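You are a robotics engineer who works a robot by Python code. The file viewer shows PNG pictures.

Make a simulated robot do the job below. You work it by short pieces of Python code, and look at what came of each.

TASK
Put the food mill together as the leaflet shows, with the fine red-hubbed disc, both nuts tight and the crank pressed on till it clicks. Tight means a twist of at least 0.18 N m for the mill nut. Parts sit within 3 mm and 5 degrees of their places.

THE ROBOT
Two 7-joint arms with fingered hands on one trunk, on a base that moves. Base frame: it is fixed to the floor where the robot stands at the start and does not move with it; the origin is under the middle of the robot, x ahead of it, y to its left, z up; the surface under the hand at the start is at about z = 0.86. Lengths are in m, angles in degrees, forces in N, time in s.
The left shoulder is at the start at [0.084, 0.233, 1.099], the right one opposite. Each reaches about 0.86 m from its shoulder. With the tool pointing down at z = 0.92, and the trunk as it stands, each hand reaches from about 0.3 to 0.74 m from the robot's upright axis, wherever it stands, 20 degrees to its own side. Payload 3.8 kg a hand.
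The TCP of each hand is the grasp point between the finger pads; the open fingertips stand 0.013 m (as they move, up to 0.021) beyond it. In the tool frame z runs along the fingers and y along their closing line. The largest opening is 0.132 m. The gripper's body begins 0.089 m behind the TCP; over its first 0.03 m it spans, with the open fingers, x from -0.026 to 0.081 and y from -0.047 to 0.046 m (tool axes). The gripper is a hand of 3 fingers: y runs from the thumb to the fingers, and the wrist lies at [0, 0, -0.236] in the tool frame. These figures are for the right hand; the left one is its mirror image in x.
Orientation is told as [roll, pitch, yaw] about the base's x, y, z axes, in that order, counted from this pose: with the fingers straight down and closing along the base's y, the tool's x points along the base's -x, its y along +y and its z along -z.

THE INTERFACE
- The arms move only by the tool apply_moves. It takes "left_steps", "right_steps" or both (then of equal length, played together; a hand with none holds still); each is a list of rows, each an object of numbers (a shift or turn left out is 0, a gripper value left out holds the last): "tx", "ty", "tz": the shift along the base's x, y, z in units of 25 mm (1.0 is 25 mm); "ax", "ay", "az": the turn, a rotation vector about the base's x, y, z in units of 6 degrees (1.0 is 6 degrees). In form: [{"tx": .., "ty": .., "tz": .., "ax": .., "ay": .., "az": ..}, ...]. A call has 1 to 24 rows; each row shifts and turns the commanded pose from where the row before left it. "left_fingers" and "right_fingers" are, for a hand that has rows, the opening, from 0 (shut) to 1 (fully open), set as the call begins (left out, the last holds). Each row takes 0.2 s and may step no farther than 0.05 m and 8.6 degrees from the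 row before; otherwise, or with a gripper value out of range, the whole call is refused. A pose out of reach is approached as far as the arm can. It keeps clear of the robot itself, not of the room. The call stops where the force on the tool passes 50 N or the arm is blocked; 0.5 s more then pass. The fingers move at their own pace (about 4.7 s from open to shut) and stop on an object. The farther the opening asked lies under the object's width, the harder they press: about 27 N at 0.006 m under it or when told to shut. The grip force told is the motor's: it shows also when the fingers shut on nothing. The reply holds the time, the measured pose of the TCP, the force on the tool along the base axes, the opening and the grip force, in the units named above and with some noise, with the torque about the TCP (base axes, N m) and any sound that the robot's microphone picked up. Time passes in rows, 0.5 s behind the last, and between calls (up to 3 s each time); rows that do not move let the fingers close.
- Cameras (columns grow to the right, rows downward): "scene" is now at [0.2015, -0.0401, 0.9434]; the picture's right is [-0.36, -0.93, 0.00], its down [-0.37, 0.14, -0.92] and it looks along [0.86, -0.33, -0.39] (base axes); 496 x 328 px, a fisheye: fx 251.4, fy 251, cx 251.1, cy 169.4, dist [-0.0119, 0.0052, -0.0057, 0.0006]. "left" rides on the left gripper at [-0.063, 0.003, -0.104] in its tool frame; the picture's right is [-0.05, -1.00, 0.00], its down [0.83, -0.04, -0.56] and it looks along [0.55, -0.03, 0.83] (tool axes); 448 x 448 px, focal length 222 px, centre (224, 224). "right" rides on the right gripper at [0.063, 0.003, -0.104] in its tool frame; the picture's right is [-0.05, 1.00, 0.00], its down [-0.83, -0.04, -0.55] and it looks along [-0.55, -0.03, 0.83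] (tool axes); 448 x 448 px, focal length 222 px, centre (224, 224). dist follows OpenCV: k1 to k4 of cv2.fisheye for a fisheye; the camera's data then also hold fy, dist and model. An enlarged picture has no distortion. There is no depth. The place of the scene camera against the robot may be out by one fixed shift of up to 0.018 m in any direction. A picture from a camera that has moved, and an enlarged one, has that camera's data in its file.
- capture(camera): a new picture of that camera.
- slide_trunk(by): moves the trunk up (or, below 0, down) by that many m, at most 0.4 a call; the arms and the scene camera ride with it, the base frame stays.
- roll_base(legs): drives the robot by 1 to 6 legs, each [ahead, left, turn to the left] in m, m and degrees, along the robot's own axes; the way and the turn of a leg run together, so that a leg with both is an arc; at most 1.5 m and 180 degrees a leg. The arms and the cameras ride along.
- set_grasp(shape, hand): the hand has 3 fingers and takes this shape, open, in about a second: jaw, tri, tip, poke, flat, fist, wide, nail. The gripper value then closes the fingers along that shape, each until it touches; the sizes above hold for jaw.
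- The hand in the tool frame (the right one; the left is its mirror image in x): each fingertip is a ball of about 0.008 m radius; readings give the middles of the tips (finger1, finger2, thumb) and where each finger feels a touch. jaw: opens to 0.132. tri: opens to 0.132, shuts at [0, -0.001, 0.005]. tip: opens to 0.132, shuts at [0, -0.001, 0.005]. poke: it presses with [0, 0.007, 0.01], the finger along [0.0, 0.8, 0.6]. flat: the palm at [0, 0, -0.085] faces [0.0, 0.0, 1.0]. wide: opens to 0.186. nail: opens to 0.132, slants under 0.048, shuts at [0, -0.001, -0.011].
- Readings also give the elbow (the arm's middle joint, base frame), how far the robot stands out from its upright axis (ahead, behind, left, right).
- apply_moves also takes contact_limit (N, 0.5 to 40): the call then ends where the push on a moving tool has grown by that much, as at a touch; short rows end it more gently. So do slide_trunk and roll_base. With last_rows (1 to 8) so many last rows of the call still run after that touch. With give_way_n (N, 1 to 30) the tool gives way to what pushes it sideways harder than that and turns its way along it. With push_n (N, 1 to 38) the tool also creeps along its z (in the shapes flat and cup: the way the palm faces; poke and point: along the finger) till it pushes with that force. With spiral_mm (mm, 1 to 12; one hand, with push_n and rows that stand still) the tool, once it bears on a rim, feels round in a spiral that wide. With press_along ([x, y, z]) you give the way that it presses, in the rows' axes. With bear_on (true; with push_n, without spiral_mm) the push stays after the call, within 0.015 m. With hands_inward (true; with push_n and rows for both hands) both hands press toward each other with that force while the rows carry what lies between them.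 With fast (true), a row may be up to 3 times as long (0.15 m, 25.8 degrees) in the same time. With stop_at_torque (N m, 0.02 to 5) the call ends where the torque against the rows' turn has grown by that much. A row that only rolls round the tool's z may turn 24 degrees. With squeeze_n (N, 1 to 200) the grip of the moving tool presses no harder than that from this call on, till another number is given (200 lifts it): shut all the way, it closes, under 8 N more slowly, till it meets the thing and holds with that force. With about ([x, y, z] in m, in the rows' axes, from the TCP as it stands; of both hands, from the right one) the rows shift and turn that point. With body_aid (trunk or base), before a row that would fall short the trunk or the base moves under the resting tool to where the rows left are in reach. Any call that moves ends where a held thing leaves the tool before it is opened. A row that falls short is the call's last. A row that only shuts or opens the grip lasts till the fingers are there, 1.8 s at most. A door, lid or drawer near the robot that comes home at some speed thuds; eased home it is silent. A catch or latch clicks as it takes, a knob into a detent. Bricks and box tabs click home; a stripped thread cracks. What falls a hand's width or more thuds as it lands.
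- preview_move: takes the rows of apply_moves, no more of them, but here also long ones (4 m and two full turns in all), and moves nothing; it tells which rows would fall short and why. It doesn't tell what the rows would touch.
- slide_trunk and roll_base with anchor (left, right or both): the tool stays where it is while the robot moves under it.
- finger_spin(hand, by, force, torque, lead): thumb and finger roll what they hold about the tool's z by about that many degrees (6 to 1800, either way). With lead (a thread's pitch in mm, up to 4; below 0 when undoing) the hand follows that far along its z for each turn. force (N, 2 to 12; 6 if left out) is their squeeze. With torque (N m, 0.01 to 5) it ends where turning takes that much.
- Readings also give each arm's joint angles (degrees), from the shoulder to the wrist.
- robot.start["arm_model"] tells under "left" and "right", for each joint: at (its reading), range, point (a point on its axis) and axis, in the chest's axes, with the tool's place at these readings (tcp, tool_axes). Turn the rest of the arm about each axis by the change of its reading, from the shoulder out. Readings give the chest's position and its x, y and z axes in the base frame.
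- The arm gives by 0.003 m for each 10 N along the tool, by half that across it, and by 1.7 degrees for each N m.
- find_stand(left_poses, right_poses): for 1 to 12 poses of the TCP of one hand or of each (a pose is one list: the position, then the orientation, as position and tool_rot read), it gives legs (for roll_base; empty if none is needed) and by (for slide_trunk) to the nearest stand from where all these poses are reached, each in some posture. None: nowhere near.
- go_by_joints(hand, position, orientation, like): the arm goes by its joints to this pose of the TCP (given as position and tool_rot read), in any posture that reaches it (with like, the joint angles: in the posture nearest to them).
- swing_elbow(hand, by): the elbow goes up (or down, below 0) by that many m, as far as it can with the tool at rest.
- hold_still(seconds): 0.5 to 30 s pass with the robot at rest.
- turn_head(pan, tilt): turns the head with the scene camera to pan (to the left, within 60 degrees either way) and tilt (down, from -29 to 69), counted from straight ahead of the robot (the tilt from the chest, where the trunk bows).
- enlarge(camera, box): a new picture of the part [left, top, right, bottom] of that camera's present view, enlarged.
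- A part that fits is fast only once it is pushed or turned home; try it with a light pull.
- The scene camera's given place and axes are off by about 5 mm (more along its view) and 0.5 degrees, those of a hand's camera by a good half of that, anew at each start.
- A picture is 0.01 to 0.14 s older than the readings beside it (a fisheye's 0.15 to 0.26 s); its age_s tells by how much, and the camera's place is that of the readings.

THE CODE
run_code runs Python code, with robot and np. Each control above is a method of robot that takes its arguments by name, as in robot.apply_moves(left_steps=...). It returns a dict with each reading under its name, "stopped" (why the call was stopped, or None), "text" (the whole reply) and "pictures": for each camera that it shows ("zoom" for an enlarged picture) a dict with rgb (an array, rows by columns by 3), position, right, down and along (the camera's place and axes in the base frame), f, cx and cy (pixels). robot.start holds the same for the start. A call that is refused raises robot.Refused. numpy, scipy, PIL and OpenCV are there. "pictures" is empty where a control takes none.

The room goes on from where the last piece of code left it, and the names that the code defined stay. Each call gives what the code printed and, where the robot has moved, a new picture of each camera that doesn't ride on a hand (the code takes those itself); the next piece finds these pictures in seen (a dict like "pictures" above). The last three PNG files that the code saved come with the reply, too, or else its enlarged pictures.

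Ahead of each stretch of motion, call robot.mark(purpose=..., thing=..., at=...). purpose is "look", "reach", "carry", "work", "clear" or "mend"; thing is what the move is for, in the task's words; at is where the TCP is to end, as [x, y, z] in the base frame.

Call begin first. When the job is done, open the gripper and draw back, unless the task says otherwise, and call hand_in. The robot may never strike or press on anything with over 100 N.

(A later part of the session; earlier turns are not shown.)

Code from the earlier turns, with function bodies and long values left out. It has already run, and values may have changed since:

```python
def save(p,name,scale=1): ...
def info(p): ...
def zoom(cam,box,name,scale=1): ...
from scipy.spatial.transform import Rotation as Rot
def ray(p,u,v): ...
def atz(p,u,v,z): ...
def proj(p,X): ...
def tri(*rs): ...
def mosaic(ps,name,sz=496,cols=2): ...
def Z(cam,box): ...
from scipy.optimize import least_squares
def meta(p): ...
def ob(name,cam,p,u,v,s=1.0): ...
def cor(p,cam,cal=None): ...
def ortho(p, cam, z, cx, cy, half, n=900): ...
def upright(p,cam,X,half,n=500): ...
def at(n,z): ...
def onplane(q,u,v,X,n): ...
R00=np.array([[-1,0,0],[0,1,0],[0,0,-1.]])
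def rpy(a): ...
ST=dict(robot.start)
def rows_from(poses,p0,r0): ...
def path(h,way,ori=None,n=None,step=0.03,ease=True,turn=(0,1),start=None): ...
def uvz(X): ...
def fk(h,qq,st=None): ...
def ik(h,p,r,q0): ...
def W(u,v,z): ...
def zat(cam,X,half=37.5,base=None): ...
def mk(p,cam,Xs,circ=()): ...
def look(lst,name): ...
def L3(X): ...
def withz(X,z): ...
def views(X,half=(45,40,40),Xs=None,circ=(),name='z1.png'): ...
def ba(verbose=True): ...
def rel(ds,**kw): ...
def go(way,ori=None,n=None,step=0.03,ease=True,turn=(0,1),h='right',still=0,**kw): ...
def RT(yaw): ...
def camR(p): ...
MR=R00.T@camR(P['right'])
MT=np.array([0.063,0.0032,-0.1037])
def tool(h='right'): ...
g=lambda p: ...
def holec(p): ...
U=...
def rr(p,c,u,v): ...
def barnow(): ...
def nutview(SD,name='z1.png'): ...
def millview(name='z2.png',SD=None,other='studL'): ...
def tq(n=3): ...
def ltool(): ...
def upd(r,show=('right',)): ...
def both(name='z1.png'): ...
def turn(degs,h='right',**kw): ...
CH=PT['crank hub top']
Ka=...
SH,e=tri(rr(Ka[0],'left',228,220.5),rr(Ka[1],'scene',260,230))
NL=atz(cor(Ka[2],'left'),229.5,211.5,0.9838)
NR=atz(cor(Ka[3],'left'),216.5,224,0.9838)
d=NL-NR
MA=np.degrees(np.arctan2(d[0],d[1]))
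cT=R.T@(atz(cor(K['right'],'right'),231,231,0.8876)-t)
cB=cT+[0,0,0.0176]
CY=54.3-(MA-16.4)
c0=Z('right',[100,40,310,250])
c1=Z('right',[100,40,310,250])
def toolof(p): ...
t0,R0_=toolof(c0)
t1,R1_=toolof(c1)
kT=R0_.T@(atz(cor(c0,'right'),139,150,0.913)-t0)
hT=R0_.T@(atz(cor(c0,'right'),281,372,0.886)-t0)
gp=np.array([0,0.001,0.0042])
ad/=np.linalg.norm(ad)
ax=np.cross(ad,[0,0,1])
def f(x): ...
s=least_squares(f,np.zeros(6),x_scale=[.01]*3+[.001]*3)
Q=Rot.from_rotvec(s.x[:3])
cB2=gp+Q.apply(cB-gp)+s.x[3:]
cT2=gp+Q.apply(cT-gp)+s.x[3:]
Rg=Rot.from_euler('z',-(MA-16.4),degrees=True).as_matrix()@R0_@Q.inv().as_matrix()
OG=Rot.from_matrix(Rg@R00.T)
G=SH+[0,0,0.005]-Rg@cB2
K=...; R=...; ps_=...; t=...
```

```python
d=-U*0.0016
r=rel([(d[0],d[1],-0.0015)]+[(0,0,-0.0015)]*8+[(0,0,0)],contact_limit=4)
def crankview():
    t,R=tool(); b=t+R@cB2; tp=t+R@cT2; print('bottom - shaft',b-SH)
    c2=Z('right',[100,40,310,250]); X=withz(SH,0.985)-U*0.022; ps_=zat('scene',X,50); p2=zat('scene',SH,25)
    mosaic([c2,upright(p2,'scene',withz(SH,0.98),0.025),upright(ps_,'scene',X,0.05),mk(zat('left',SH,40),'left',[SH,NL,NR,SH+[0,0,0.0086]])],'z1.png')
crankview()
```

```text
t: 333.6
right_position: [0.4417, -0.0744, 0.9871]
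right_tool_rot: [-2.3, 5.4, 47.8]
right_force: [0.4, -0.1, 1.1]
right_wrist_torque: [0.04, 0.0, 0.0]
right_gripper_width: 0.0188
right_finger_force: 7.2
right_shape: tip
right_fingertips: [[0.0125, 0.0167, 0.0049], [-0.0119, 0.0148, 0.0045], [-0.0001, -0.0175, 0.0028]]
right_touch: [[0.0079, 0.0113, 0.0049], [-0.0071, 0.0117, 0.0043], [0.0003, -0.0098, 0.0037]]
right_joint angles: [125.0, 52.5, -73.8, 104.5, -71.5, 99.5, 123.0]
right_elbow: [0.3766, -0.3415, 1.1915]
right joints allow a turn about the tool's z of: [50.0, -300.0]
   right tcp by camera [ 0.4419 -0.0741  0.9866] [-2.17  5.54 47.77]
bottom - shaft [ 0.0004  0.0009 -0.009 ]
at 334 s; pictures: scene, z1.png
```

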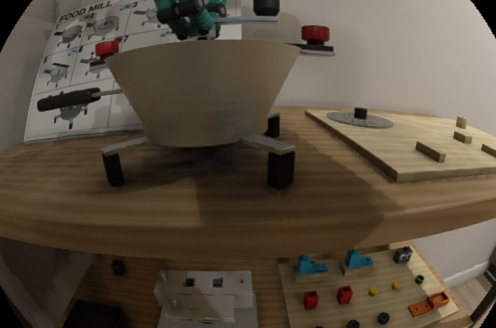

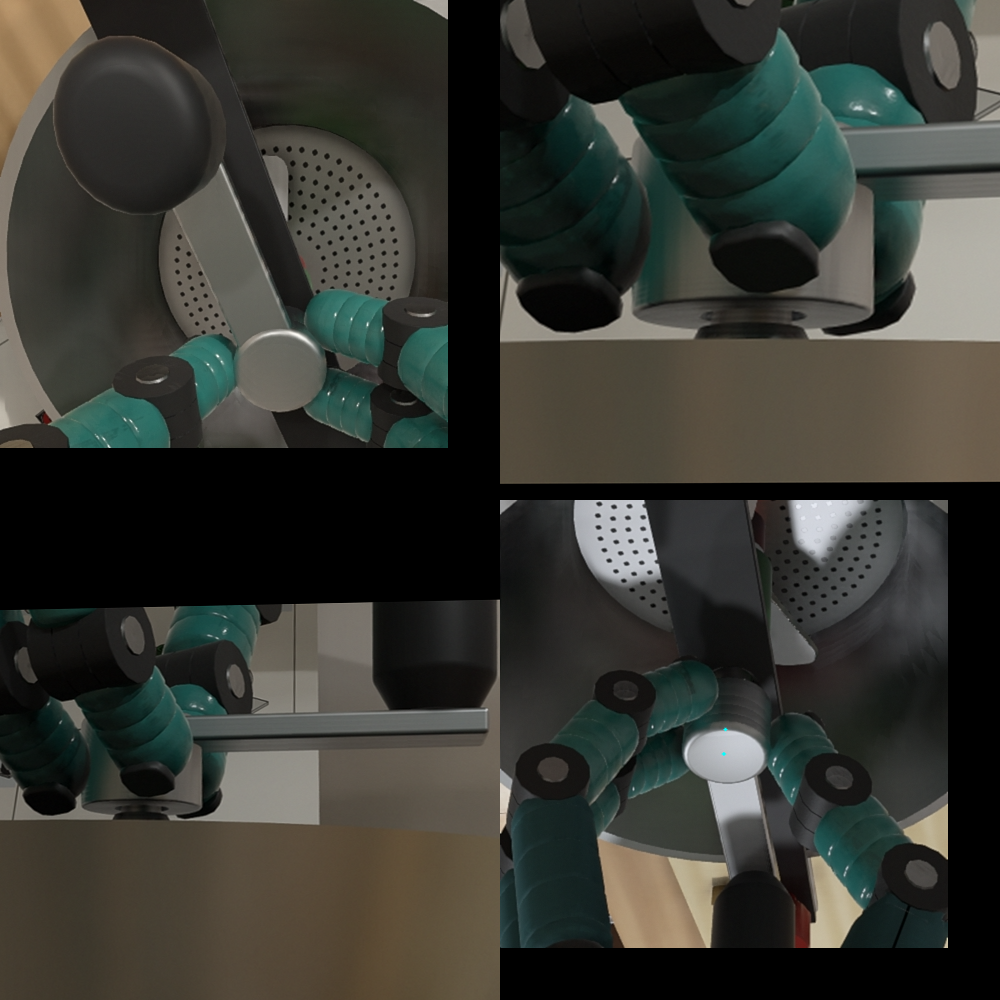

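```python
t,R=tool(); robot.mark(purpose='work',thing='crank',at=L3(t-[0,0,0.002]))
r=rel([(0,0,0)]*2+[(0,0,-0.001)]*6+[(0,0,0)]*2,contact_limit=18,right_fingers=0,squeeze_n=15)
print([ (k,r[k]) for k in r if 'sound' in k or 'hear' in k or 'click' in str(r[k]) and k!='text'])
crankview()
```

```text
t: 335.8
right_position: [0.4422, -0.0736, 0.9843]
right_tool_rot: [-2.2, 5.2, 47.9]
right_force: [-1.1, -1.0, 8.6]
right_mean force: [-0.52, -0.94, 7.9]
right_wrist_torque: [0.06, -0.01, 0.0]
right_gripper_width: 0.0176
right_finger_force: 15.6
right_shape: tip
right_fingertips: [[0.0122, 0.0147, 0.0038], [-0.0118, 0.0135, 0.0044], [0.0001, -0.016, 0.0026]]
right_touch: [[0.0083, 0.011, 0.0032], [-0.0065, 0.0102, 0.0049], [0.001, -0.0101, 0.0029]]
right_joint angles: [124.8, 52.5, -73.8, 104.8, -71.8, 99.2, 123.1]
right_elbow: [0.379, -0.3396, 1.1915]
right joints allow a turn about the tool's z of: [50.0, -300.0]
heard: snap
   right tcp by camera [ 0.4416 -0.0734  0.9853] [-2.16  5.46 47.8 ]
[('heard', 'snap')]
bottom - shaft [ 0.0001  0.0015 -0.0103]
at 336 s; pictures: scene, z1.png
```

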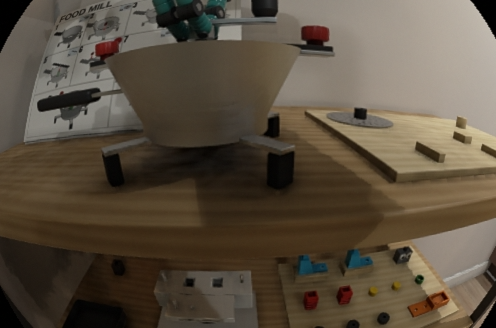

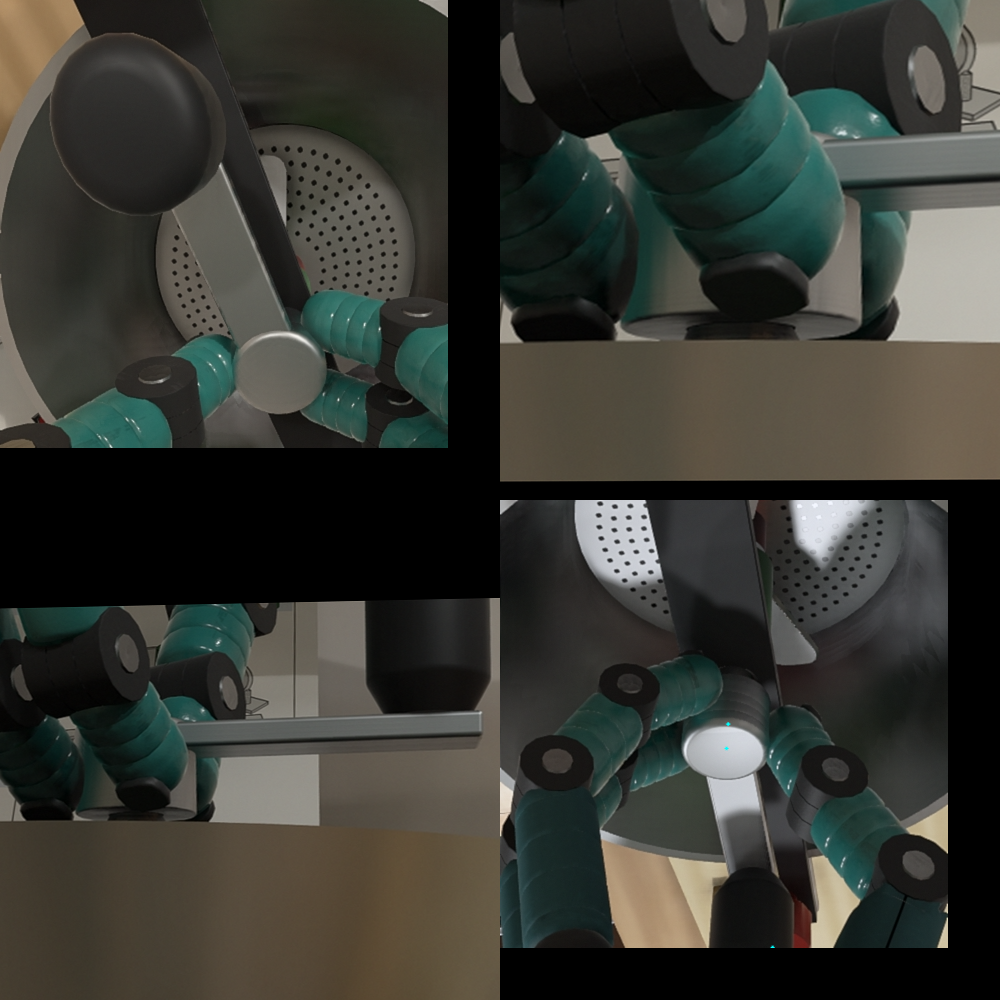

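```python
r=rel([(0,0,0.001)]*6+[(0,0,0.0005)]+[(0,0,0)]*3)
crankview()
```

```text
t: 337.9
right_position: [0.4418, -0.0746, 0.9873]
right_tool_rot: [-2.3, 5.4, 47.8]
right_force: [0.2, -1.0, -1.5]
right_mean force: [-0.23, 0.26, -1.14]
right_wrist_torque: [-0.03, -0.03, -0.01]
right_gripper_width: 0.0172
right_finger_force: 15.0
right_shape: tip
right_fingertips: [[0.0114, 0.016, 0.0054], [-0.0122, 0.0144, 0.0049], [0.0001, -0.016, 0.0026]]
right_touch: [[0.0086, 0.0108, 0.0044], [-0.0069, 0.011, 0.0037], [0.0008, -0.0097, 0.0033]]
right_joint angles: [125.0, 52.5, -73.7, 104.7, -71.5, 99.5, 123.1]
right_elbow: [0.3773, -0.3418, 1.1927]
right joints allow a turn about the tool's z of: [50.0, -300.0]
   right tcp by camera [ 0.4411 -0.0734  0.987 ] [-2.2   5.51 47.85]
bottom - shaft [-0.0004  0.0015 -0.0085]
at 338 s; pictures: scene, z1.png
```

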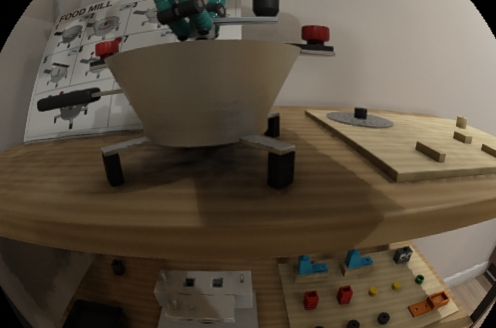

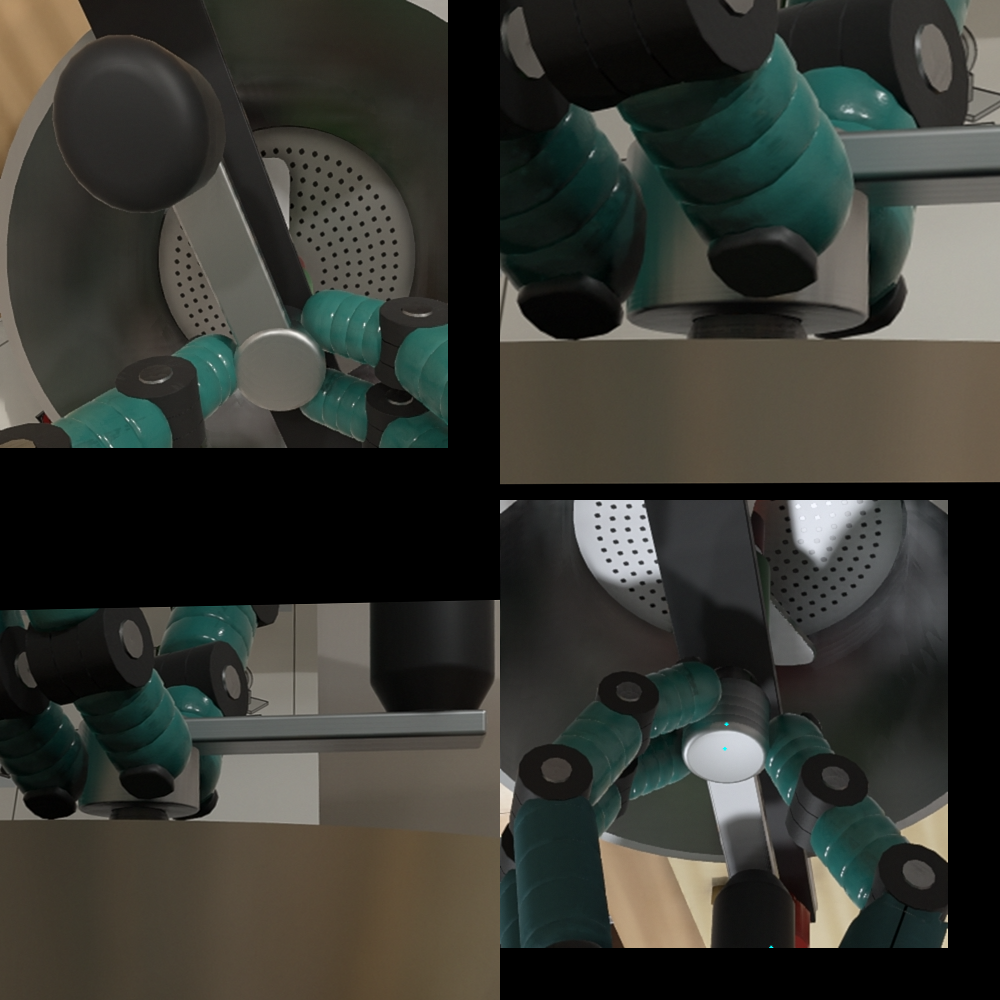

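```python
r=rel([(0,0,0.001)]*2+[(0,0,0)]*3)
crankview()
if r['right_mean force'][2]<-1.7:
    t,R=tool(); E=np.array([0.38,-0.27,1.12])
    robot.mark(purpose='clear',thing='crank',at=L3(E))
    rel([(0,0,-0.002),(0,0,-0.001),(0,0,0),(0,0,0)],right_fingers=0.3)
    if 'right_touch' not in ST['text']:
        go([withz(t,1.08),E],[0,0,67],n=10,turn=(0.3,1),right_fingers=0.8,still=1)
        F=[zat('right',withz(SH,0.96),110),zat('left',withz(SH,0.96),85),Z('scene',[80,0,350,200]),zat('left',withz(SH,0.925),45)]
        mosaic(F,'z2.png')
        p2=zat('scene',SH,25); pf=robot.capture(camera='right')['pictures']['right']
        mosaic([upright(p2,'scene',withz(SH,0.98),0.025),upright(Z('scene',[80,0,350,100]),'scene',withz(SH,0.97),0.125),pf,robot.capture(camera='left')['pictures']['left']],'z3.png')
```

```text
t: 339.0
right_position: [0.4429, -0.0756, 0.9881]
right_tool_rot: [-2.3, 5.4, 47.8]
right_force: [0.0, -0.3, -4.6]
right_mean force: [-0.5, -0.02, -4.67]
right_wrist_torque: [0.0, -0.02, -0.02]
right_gripper_width: 0.017
right_finger_force: 15.2
right_shape: tip
right_fingertips: [[0.0114, 0.016, 0.0054], [-0.0122, 0.0144, 0.0049], [0.0001, -0.016, 0.0026]]
right_touch: [[0.008, 0.0107, 0.005], [-0.0066, 0.0116, 0.0051], [-0.0003, -0.01, 0.0044]]
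right_joint angles: [125.1, 52.6, -73.7, 104.7, -71.4, 99.6, 123.1]
right_elbow: [0.3773, -0.3418, 1.1927]
right joints allow a turn about the tool's z of: [50.0, -300.0]
   right tcp by camera [ 0.4423 -0.0734  0.9862] [-2.21  5.51 47.76]
bottom - shaft [ 0.0008  0.0016 -0.0093]
t: 340.2
right_position: [0.4422, -0.0741, 0.9859]
right_tool_rot: [-2.3, 5.4, 47.8]
right_force: [0.5, -0.3, 0.1]
right_mean force: [-0.41, 0.26, -0.24]
right_wrist_torque: [0.01, 0.0, -0.01]
right_gripper_width: 0.0399
right_finger_force: 0.0
right_shape: tip
right_fingertips: [[0.0115, 0.0269, 0.0042], [-0.0125, 0.0263, 0.0047], [0.0001, -0.028, 0.0046]]
right_joint angles: [124.9, 52.5, -73.7, 104.7, -71.5, 99.5, 123.0]
right_elbow: [0.3749, -0.339, 1.1943]
right joints allow a turn about the tool's z of: [50.0, -300.0]
   right tcp by camera [ 0.4414 -0.0748  0.9866] [-2.18  5.57 47.74]
t: 342.8
right_position: [0.38, -0.2693, 1.1176]
right_tool_rot: [0.2, -0.3, 66.9]
right_force: [-0.1, -0.8, 0.4]
right_wrist_torque: [-0.01, -0.01, 0.02]
right_gripper_width: 0.1044
right_finger_force: 0.1
right_shape: tip
right_fingertips: [[0.0117, 0.0602, 0.0052], [-0.0124, 0.0609, 0.0048], [0.0001, -0.0614, 0.004]]
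right_joint angles: [133.8, 90.9, -66.5, 113.2, -55.2, 111.7, 83.8]
right_elbow: [0.227, -0.4977, 1.2272]
right joints allow a turn about the tool's z of: [90.0, -250.0]
   right tcp by camera [ 0.3794 -0.2697  1.1186] [ 0.24 -0.19 66.89]
at 343 s; pictures: scene, z1.png, z2.png, z3.png
```

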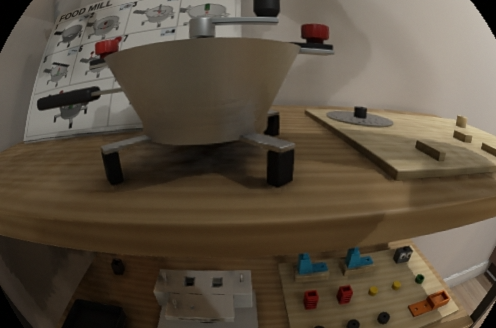

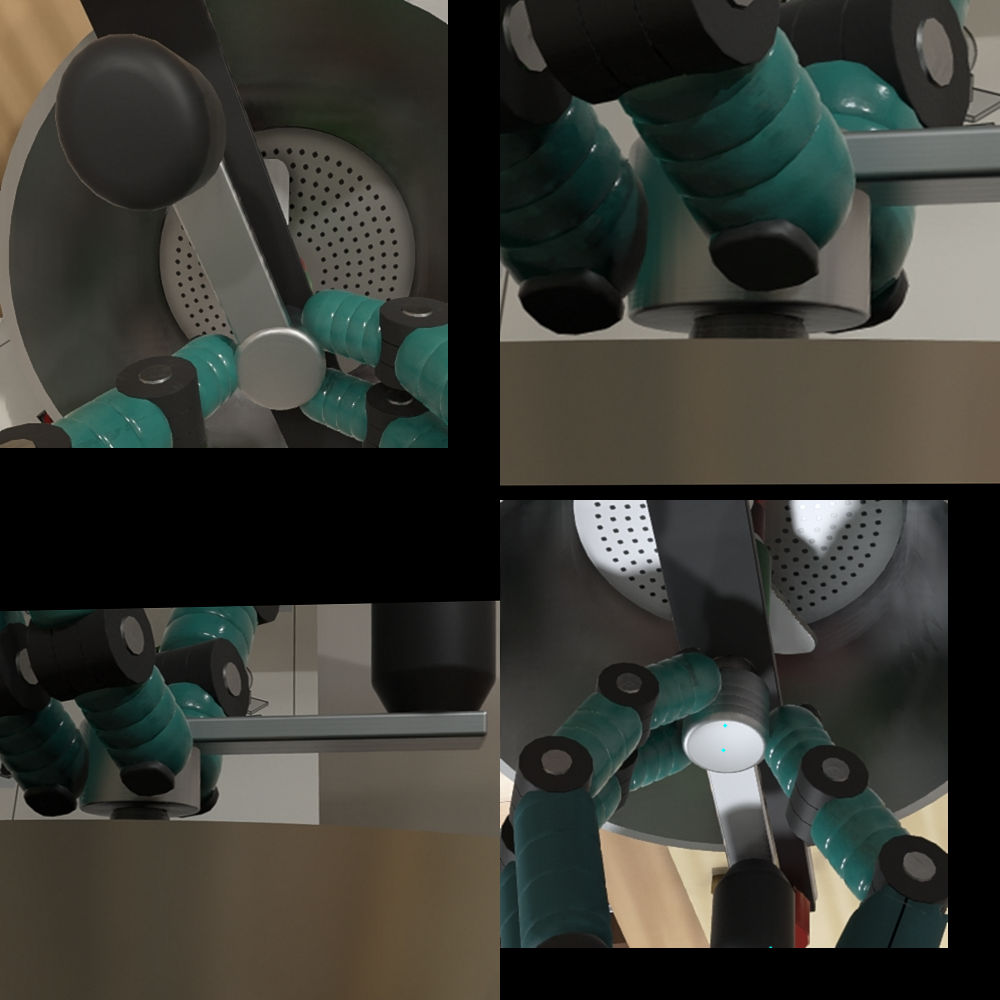

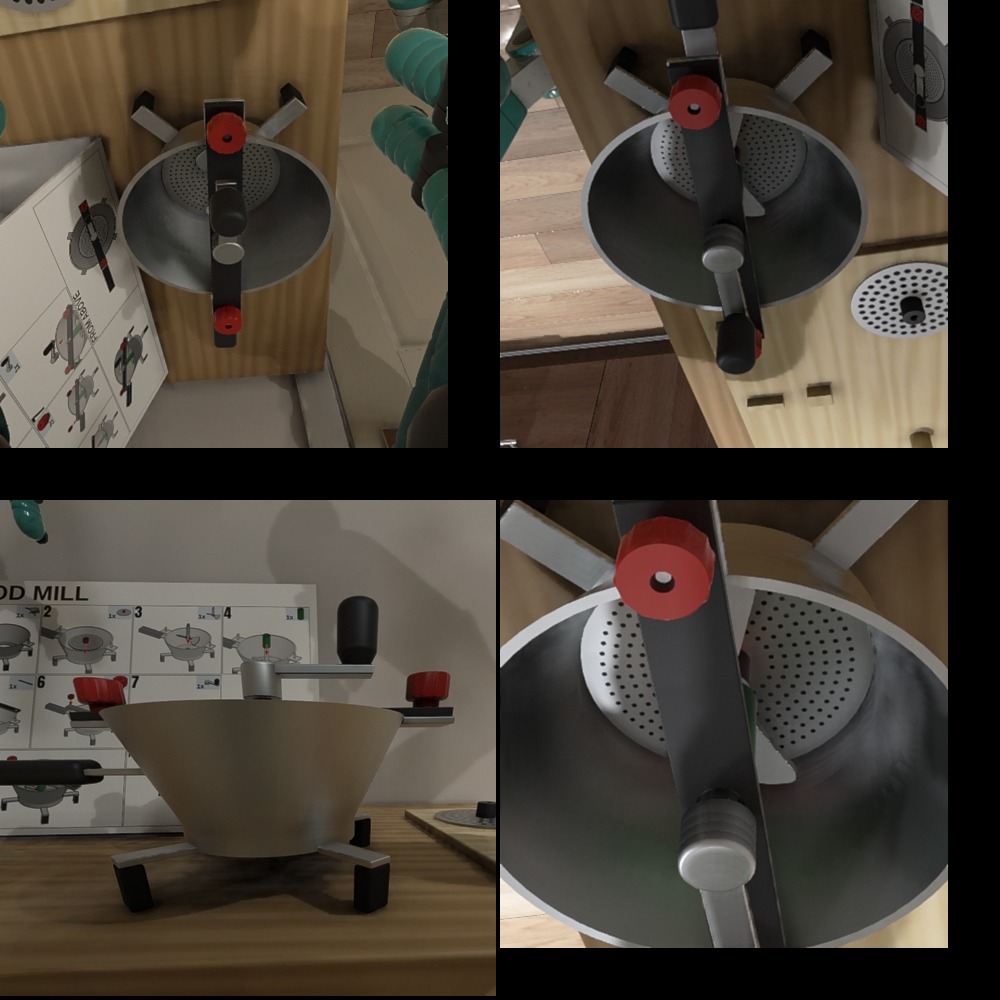

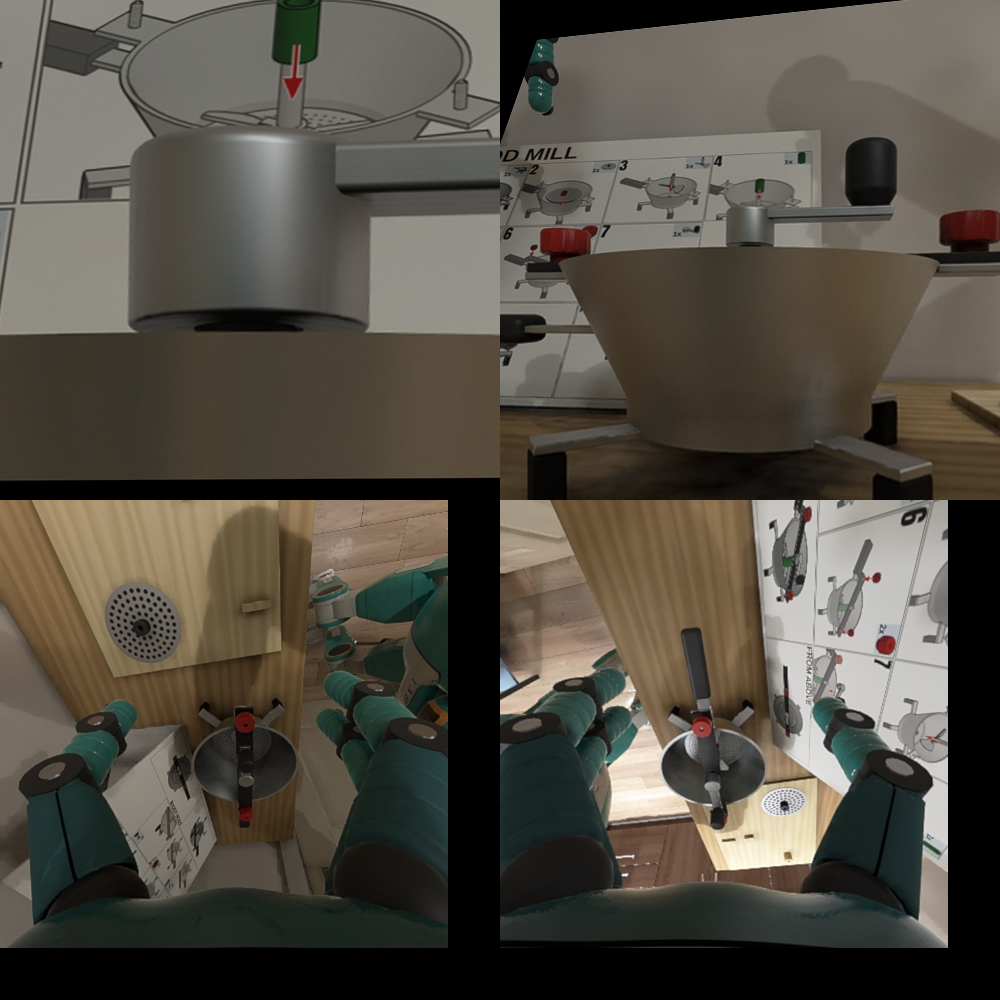

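Request:
hand_in()

```text
Handed in.
```

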